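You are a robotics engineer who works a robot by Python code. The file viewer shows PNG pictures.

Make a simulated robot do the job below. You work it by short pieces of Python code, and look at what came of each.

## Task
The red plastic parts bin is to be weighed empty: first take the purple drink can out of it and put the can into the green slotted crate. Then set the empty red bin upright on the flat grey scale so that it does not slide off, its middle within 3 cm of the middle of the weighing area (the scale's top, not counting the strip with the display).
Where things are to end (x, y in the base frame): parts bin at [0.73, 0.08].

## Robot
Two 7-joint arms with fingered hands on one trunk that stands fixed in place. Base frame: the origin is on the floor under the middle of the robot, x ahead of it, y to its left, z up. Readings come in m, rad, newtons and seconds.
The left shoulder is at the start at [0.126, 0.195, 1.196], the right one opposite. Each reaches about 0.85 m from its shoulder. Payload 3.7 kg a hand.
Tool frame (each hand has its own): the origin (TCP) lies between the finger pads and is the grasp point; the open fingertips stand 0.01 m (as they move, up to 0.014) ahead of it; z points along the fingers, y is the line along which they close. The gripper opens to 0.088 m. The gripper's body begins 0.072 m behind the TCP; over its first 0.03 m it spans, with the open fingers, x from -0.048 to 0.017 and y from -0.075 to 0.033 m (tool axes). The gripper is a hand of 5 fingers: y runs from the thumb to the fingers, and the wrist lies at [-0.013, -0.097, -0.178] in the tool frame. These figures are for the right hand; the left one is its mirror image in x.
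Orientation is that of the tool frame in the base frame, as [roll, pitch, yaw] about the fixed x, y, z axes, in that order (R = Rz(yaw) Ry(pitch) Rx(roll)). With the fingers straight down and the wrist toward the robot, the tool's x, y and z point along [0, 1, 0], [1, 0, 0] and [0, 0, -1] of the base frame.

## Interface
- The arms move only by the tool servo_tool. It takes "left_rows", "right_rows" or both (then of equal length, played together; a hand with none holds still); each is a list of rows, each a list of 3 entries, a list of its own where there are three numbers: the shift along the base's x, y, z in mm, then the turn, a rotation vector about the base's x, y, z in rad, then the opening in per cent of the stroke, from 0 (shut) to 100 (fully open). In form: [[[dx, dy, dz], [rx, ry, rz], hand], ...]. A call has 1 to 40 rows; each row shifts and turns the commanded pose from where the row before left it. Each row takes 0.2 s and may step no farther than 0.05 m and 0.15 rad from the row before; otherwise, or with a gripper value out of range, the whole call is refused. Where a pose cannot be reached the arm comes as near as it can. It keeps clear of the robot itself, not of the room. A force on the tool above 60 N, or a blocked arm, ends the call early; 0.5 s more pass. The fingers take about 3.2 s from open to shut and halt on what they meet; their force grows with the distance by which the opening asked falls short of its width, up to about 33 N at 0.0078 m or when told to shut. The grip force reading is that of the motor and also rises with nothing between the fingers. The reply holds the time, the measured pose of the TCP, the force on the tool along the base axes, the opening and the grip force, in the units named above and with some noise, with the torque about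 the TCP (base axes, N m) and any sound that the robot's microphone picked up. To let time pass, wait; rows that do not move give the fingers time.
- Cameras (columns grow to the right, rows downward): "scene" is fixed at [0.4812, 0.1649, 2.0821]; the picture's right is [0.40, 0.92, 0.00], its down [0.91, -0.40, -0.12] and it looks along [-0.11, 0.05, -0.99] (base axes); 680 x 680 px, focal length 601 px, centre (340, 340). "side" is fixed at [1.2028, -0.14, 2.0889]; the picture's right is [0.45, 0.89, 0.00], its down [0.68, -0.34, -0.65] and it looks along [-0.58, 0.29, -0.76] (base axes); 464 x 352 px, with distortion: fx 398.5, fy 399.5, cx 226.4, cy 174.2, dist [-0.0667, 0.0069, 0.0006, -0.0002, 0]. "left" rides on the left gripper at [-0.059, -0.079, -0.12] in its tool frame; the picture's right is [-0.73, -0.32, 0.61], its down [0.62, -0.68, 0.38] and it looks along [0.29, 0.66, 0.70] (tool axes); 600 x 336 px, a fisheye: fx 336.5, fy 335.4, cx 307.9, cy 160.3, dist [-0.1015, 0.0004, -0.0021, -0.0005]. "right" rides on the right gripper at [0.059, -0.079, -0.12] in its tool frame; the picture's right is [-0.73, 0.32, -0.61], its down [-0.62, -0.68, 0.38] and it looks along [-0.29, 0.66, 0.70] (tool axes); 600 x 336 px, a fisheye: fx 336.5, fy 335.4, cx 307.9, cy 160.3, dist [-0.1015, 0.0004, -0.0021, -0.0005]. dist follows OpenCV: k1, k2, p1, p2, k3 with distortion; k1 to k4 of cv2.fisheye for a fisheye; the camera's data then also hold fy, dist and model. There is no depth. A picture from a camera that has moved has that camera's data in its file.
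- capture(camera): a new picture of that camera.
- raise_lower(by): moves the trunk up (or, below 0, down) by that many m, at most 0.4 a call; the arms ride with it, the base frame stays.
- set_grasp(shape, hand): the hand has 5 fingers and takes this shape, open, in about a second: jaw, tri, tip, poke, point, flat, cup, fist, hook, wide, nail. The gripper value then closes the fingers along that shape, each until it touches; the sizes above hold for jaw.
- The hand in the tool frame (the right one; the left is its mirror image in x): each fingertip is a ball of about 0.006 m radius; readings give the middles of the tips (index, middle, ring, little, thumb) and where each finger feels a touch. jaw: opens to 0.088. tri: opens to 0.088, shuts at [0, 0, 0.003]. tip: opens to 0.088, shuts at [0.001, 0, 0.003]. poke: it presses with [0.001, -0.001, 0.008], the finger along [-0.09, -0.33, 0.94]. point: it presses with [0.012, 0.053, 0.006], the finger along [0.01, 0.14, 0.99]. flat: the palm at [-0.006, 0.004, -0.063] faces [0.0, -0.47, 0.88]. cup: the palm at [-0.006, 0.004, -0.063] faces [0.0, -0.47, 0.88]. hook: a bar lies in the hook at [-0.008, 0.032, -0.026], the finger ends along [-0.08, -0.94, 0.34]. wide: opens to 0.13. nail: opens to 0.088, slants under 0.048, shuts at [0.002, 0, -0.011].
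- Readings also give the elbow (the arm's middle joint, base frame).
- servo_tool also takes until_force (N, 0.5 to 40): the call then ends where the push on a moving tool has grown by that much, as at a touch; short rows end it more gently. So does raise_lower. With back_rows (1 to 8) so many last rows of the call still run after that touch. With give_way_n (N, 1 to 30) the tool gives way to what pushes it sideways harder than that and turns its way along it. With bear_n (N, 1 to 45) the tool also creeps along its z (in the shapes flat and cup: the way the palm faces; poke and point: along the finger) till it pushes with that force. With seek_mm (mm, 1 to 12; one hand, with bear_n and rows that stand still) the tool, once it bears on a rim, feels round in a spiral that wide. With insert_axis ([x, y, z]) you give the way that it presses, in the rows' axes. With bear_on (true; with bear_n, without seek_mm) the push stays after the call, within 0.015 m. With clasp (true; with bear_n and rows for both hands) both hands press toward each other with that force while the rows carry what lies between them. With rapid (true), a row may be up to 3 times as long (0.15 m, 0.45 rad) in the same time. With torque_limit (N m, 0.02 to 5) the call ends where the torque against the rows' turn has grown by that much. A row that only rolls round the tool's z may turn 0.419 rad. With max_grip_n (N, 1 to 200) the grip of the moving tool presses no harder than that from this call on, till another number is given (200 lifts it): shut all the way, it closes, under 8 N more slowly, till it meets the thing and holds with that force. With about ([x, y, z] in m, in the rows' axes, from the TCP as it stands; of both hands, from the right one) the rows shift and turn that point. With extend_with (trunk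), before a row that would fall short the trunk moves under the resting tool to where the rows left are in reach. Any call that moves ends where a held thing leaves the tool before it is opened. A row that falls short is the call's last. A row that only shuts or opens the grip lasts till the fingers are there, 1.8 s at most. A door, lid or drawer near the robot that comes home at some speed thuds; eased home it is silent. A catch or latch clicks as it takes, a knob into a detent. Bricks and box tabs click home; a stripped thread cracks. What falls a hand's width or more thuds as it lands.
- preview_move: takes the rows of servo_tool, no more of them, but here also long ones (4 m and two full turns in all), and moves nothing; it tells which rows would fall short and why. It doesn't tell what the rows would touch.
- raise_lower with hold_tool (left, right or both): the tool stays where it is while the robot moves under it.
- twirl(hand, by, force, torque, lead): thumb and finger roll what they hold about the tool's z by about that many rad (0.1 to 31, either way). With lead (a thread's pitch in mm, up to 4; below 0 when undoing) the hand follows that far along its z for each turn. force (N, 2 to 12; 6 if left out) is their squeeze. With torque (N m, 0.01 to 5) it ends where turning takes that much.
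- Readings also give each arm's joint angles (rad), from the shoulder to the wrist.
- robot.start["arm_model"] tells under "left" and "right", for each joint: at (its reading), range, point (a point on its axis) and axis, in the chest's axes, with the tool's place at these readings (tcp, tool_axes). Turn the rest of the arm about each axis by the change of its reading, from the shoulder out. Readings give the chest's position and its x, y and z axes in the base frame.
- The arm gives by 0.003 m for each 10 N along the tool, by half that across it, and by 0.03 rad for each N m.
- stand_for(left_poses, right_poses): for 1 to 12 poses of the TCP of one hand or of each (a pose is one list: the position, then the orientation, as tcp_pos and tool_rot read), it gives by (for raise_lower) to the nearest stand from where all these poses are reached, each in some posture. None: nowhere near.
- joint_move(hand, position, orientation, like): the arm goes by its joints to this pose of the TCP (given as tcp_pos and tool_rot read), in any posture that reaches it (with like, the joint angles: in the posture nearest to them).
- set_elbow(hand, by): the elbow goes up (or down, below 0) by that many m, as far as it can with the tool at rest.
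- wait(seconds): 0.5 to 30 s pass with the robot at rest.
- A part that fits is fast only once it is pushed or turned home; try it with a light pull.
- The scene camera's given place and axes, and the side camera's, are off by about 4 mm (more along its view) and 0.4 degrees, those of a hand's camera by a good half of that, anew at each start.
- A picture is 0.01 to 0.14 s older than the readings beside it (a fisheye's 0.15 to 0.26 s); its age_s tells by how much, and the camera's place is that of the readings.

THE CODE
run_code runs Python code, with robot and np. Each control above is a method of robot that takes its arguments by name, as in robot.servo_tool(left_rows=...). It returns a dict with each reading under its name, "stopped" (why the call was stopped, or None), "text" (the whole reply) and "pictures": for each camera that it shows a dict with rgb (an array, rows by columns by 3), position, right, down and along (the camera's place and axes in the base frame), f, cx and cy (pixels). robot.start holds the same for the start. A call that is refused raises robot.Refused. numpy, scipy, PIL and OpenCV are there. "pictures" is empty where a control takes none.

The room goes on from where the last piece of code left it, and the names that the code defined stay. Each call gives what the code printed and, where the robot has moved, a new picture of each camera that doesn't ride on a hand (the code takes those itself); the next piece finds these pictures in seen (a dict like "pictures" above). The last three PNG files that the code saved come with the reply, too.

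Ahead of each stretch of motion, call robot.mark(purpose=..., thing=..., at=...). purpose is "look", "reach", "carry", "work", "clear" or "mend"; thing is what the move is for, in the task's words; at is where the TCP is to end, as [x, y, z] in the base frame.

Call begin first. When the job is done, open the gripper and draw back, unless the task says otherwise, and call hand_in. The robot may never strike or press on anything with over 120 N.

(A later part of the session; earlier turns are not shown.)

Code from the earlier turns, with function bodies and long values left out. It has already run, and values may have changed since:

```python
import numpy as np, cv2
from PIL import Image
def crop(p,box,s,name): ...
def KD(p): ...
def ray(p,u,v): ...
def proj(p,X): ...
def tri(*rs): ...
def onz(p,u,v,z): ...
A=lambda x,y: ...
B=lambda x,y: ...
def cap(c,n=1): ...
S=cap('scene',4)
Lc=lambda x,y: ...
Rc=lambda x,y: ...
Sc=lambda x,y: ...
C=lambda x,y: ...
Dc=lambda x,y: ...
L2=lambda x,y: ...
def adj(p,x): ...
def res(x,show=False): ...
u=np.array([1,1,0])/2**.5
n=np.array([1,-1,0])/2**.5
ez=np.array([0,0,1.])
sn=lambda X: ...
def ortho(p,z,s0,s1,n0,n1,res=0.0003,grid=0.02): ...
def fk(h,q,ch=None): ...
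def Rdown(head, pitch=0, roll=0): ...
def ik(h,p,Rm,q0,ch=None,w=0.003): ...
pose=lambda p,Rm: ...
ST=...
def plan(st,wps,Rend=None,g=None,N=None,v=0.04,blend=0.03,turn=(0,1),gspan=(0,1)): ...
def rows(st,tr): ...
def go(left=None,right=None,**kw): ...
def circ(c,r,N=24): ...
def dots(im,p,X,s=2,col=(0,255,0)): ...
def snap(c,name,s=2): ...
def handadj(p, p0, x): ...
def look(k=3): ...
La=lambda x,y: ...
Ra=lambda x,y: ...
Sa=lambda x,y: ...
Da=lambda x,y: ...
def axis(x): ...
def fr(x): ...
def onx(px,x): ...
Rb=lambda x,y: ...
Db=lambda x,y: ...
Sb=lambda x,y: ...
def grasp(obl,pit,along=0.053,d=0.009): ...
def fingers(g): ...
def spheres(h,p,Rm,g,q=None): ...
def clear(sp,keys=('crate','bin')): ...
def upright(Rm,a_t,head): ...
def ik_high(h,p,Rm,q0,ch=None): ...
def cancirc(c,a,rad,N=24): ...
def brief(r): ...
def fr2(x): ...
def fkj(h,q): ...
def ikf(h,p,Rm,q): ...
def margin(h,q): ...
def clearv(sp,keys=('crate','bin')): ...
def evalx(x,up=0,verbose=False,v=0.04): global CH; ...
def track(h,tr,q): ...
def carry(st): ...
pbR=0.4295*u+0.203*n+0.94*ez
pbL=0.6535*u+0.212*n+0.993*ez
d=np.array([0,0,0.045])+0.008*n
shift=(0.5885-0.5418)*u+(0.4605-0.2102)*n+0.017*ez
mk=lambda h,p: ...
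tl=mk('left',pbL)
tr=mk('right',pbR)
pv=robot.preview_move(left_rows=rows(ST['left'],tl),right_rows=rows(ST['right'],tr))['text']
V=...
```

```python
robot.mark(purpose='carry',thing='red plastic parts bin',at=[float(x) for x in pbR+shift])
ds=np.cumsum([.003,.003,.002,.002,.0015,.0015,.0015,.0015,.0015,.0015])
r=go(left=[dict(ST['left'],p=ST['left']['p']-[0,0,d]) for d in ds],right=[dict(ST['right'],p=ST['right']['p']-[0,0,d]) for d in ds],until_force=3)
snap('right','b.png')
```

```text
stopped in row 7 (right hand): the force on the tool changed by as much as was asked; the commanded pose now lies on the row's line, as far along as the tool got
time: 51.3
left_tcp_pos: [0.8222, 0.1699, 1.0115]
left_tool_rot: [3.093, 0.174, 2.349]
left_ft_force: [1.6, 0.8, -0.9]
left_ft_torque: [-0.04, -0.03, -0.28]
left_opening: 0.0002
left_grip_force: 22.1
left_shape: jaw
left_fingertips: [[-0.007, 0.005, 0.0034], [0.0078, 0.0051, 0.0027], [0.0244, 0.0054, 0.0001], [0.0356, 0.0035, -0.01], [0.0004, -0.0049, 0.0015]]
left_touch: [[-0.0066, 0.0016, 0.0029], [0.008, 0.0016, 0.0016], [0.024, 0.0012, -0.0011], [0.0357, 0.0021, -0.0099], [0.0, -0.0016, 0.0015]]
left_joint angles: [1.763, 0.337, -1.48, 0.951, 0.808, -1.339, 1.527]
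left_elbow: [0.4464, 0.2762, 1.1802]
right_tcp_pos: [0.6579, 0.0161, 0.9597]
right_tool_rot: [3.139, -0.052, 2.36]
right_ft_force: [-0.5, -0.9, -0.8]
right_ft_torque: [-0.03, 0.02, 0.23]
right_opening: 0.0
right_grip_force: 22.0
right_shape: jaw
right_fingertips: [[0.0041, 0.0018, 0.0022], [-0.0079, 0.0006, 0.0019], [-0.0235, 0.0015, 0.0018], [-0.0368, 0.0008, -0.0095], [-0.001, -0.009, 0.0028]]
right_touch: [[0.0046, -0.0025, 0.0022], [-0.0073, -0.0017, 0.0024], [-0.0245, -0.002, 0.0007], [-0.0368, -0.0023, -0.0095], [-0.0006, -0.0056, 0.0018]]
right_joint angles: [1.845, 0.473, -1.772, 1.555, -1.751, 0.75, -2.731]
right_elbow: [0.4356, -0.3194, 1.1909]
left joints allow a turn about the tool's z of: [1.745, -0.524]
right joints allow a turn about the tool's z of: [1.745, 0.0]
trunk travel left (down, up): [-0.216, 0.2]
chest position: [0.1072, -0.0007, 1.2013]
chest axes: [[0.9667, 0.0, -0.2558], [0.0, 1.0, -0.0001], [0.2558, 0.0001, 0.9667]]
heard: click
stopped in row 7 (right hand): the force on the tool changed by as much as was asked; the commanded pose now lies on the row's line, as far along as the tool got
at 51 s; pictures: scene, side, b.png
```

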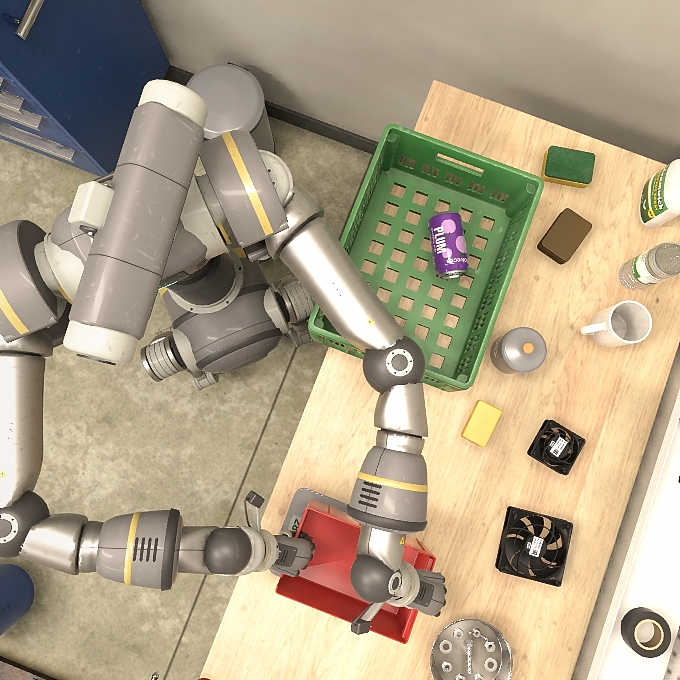

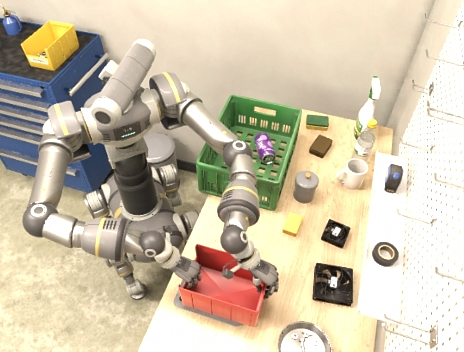

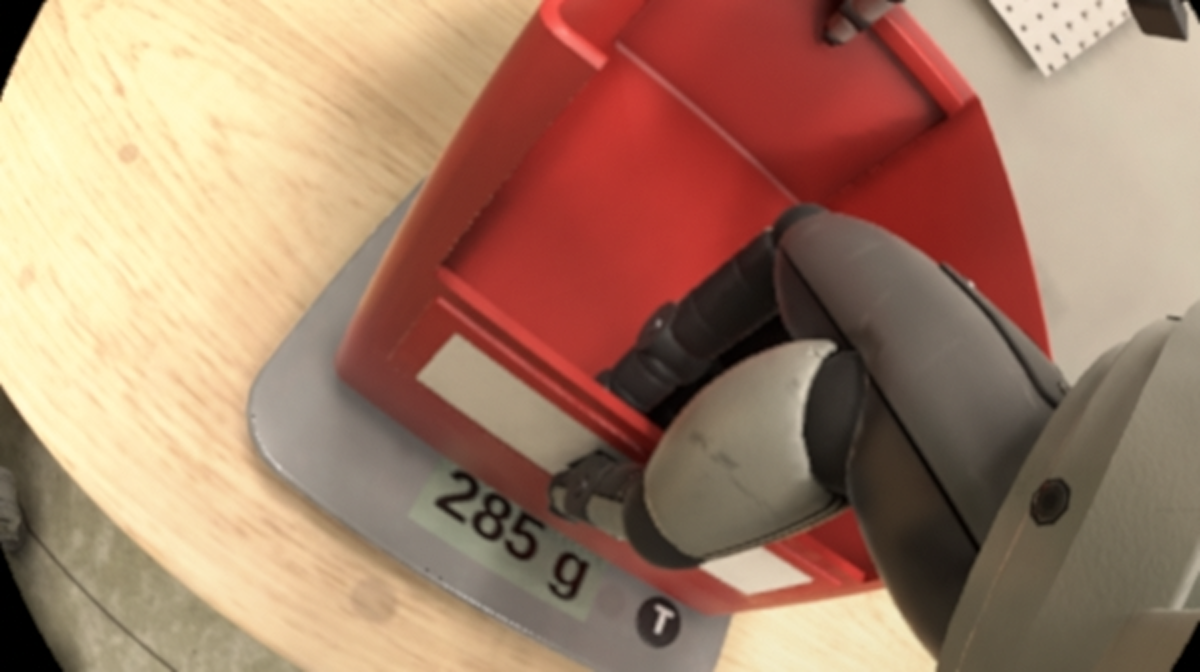

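```python
sl=dict(ST['left'],g=50.);sr=dict(ST['right'],g=50.)
el=sl['p']+[-0.08,0.09,0.15];er=sr['p']+[-0.08,-0.08,0.19]
tl=[sl,sl]+plan(sl,[sl['p']+[0,0,0.11],el],g=100,N=12,gspan=(0.3,1),blend=0.02)
tr=[sr,sr]+plan(sr,[sr['p']+[0,0,0.14],er],Rdown(30),g=100,N=12,turn=(0.5,1),gspan=(0.3,1),blend=0.02)
pv=robot.preview_move(left_rows=rows(ST['left'],tl),right_rows=rows(ST['right'],tr))['text'];print(pv)
if pv.startswith('every row'):
    robot.mark(purpose='clear',thing='red plastic parts bin',at=[float(x) for x in er])
    r=go(left=tl,right=tr)
    snap('left','a.png');snap('right','b.png')
    V=look(3);Image.fromarray(ortho(V['S'],1.020+0.018,0.43,0.74,0.34,0.58)).save('c.png')
```

```text
every row is in reach
left fingertips at the last pose, as now bent (base frame): [[0.751, 0.257, 1.16], [0.741, 0.267, 1.157], [0.73, 0.28, 1.157], [0.719, 0.288, 1.165], [0.739, 0.255, 1.159]]
right fingertips at the last pose, as now bent (base frame): [[0.577, -0.059, 1.147], [0.582, -0.07, 1.147], [0.59, -0.084, 1.148], [0.597, -0.095, 1.159], [0.57, -0.069, 1.147]]
None
time: 56.0
left_tcp_pos: [0.7421, 0.2581, 1.1602]
left_tool_rot: [3.09, 0.176, 2.356]
left_ft_force: [-0.5, -0.2, -0.5]
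left_ft_torque: [-0.03, 0.0, -0.01]
left_opening: 0.0803
left_grip_force: 0.0
left_shape: jaw
left_fingertips: [[-0.0061, 0.049, 0.0027], [0.0087, 0.0488, 0.0033], [0.0219, 0.0494, 0.0003], [0.035, 0.046, -0.0153], [0.0, -0.049, 0.001]]
left_joint angles: [1.95, 0.689, -1.358, 1.393, 0.929, -1.628, 1.442]
left_elbow: [0.3963, 0.3832, 1.2375]
right_tcp_pos: [0.578, -0.0624, 1.1489]
right_tool_rot: [3.136, -0.004, 2.097]
right_ft_force: [-0.3, 0.2, -0.3]
right_ft_torque: [-0.02, 0.0, -0.01]
right_opening: 0.083
right_grip_force: 0.1
right_shape: jaw
right_fingertips: [[0.0047, 0.0491, 0.0027], [-0.0098, 0.0492, 0.0024], [-0.0232, 0.0497, -0.0002], [-0.0366, 0.0486, -0.0157], [0.0004, -0.0498, 0.0013]]
right_joint angles: [2.241, 0.754, -1.669, 1.974, -1.658, 1.133, -2.363]
right_elbow: [0.3697, -0.4026, 1.2995]
left joints allow a turn about the tool's z of: [2.269, -1.222]
right joints allow a turn about the tool's z of: [5.934, -0.349]
trunk travel left (down, up): [-0.216, 0.2]
chest position: [0.1065, -0.0002, 1.2012]
chest axes: [[0.9673, 0.0, -0.2538], [0.0, 1.0, -0.0001], [0.2538, 0.0001, 0.9673]]
at 56 s; pictures: scene, side, a.png, b.png, c.png
```

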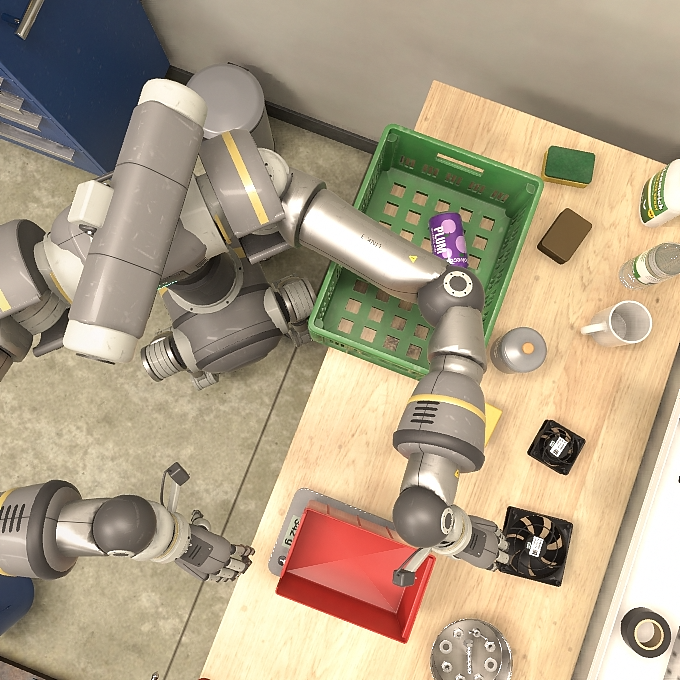

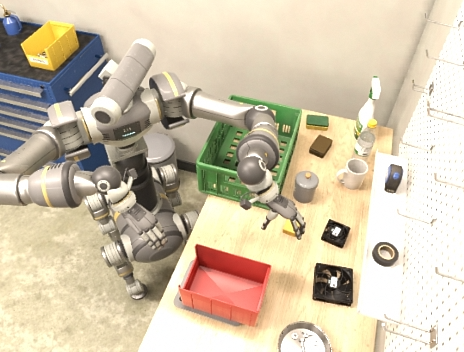

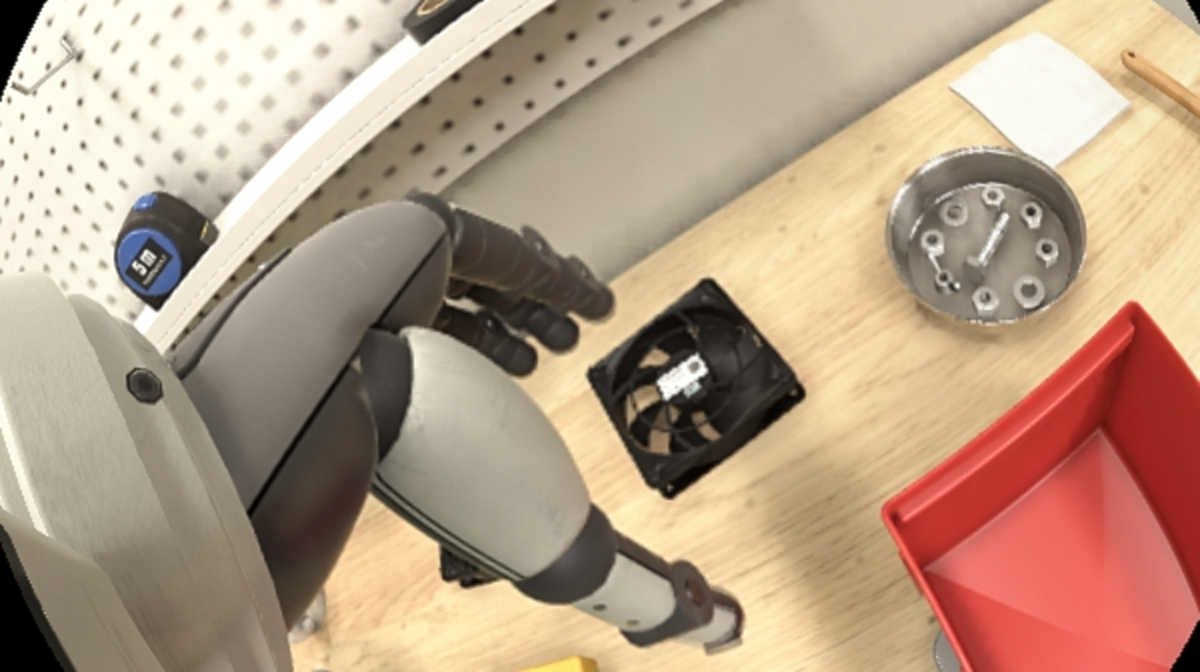

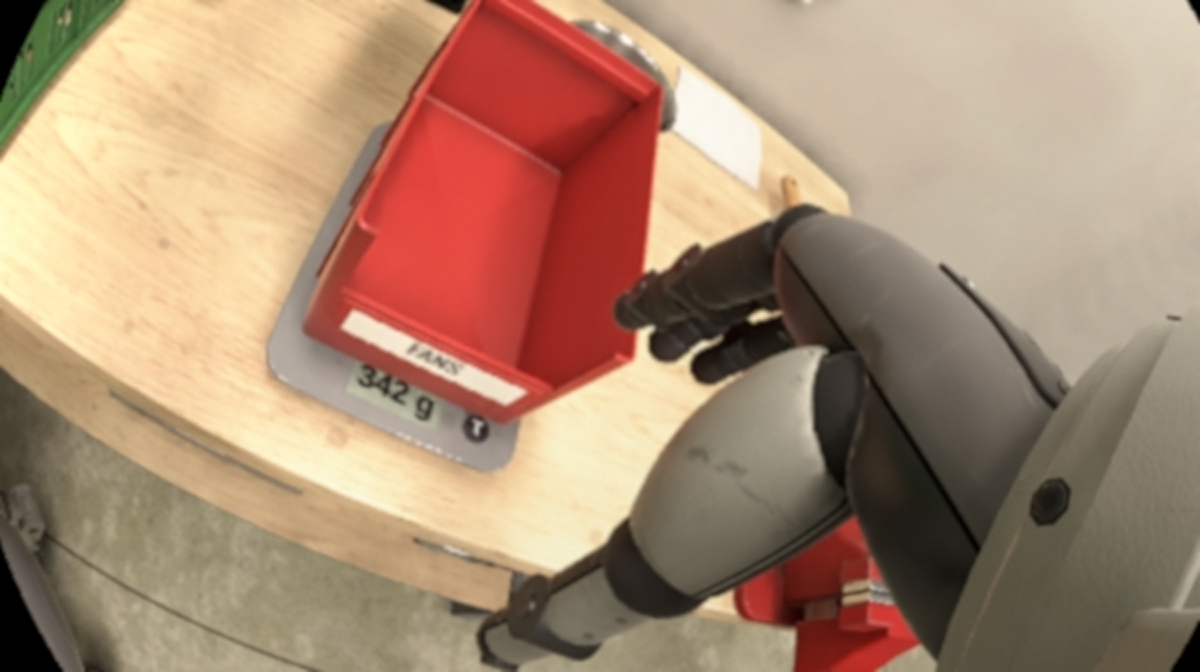

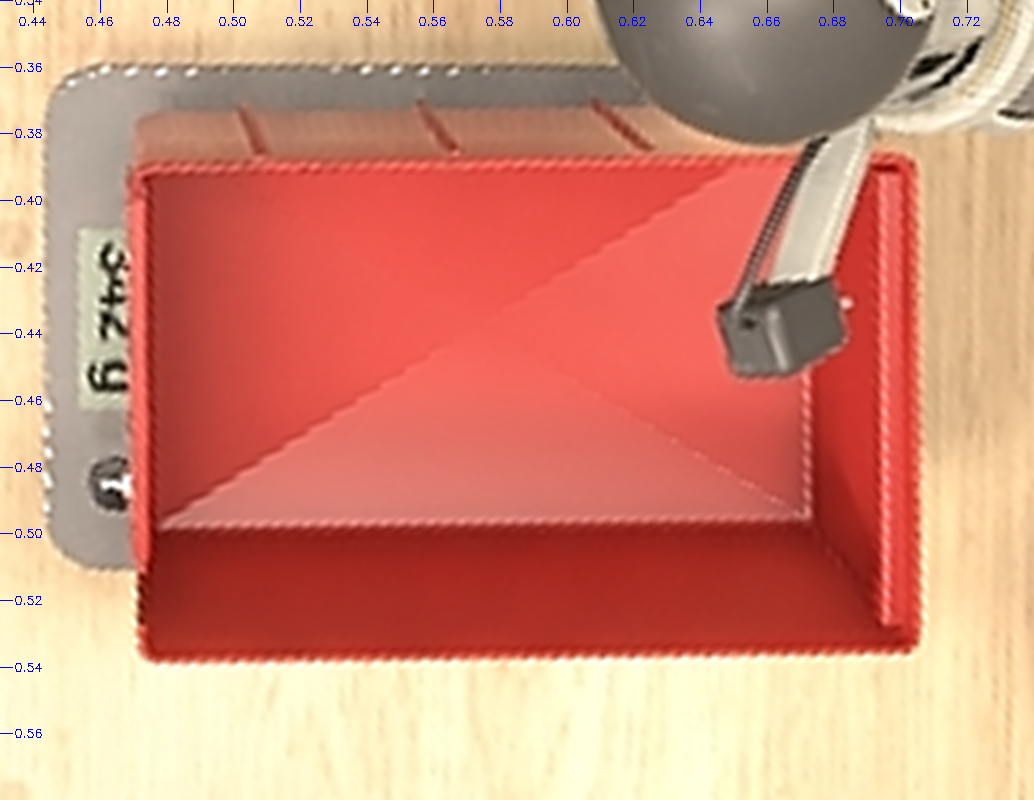

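```python
c=(0.43+0.0003*(130+920)/2)*u+(0.34+0.0003*(156+659)/2)*n
print(c,np.linalg.norm(c[:2]-[0.73,0.08]),np.linalg.norm(c[:2]-[0.731,0.0795]))
df=np.abs(V['S']['rgb'].astype(int)-S['rgb'].astype(int)).max(2)
Image.fromarray(np.clip(df*3,0,255).astype(np.uint8)).resize((1020,1020)).save('a.png')
```

```text
[0.7423 0.0886 0.    ] 0.014976348726485945 0.014475339665091664
at 56 s; pictures: a.png
```

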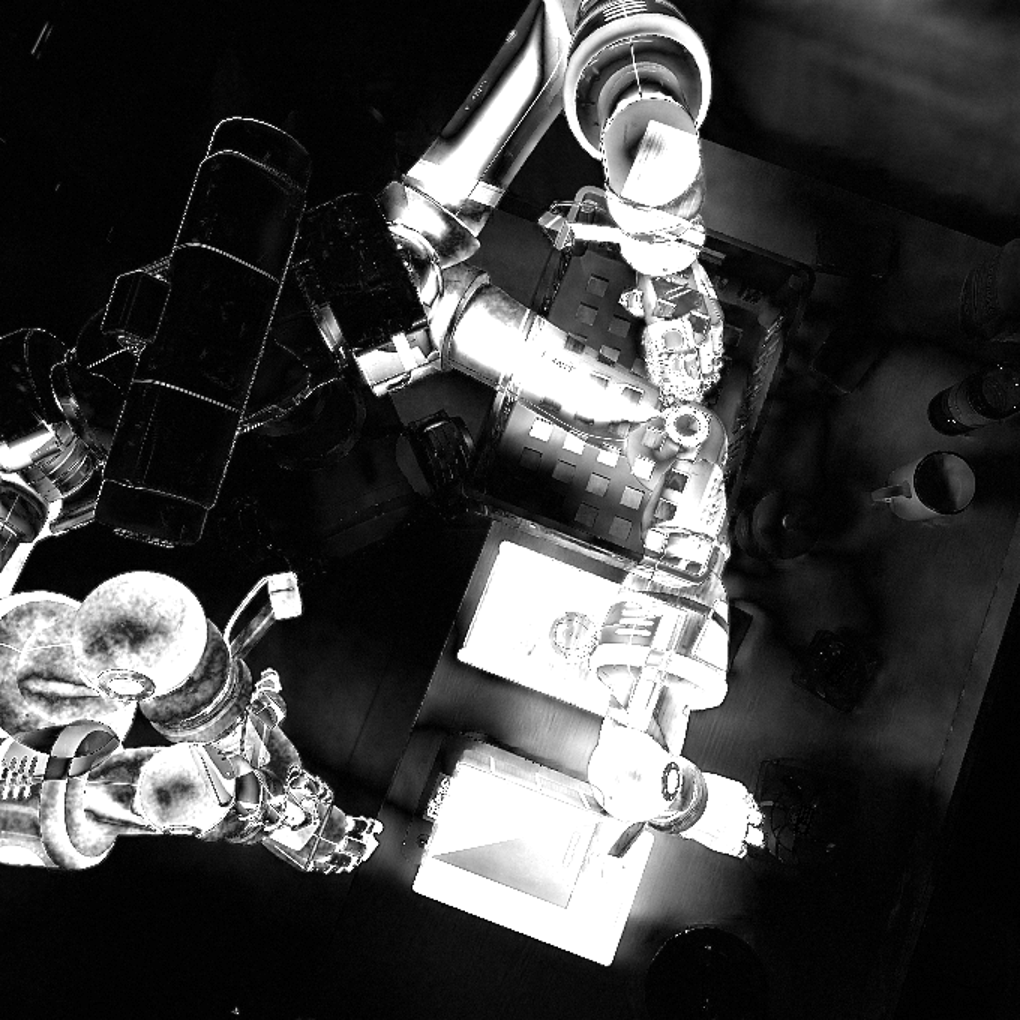

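Request:
hand_in()

```text
Handed in.
```

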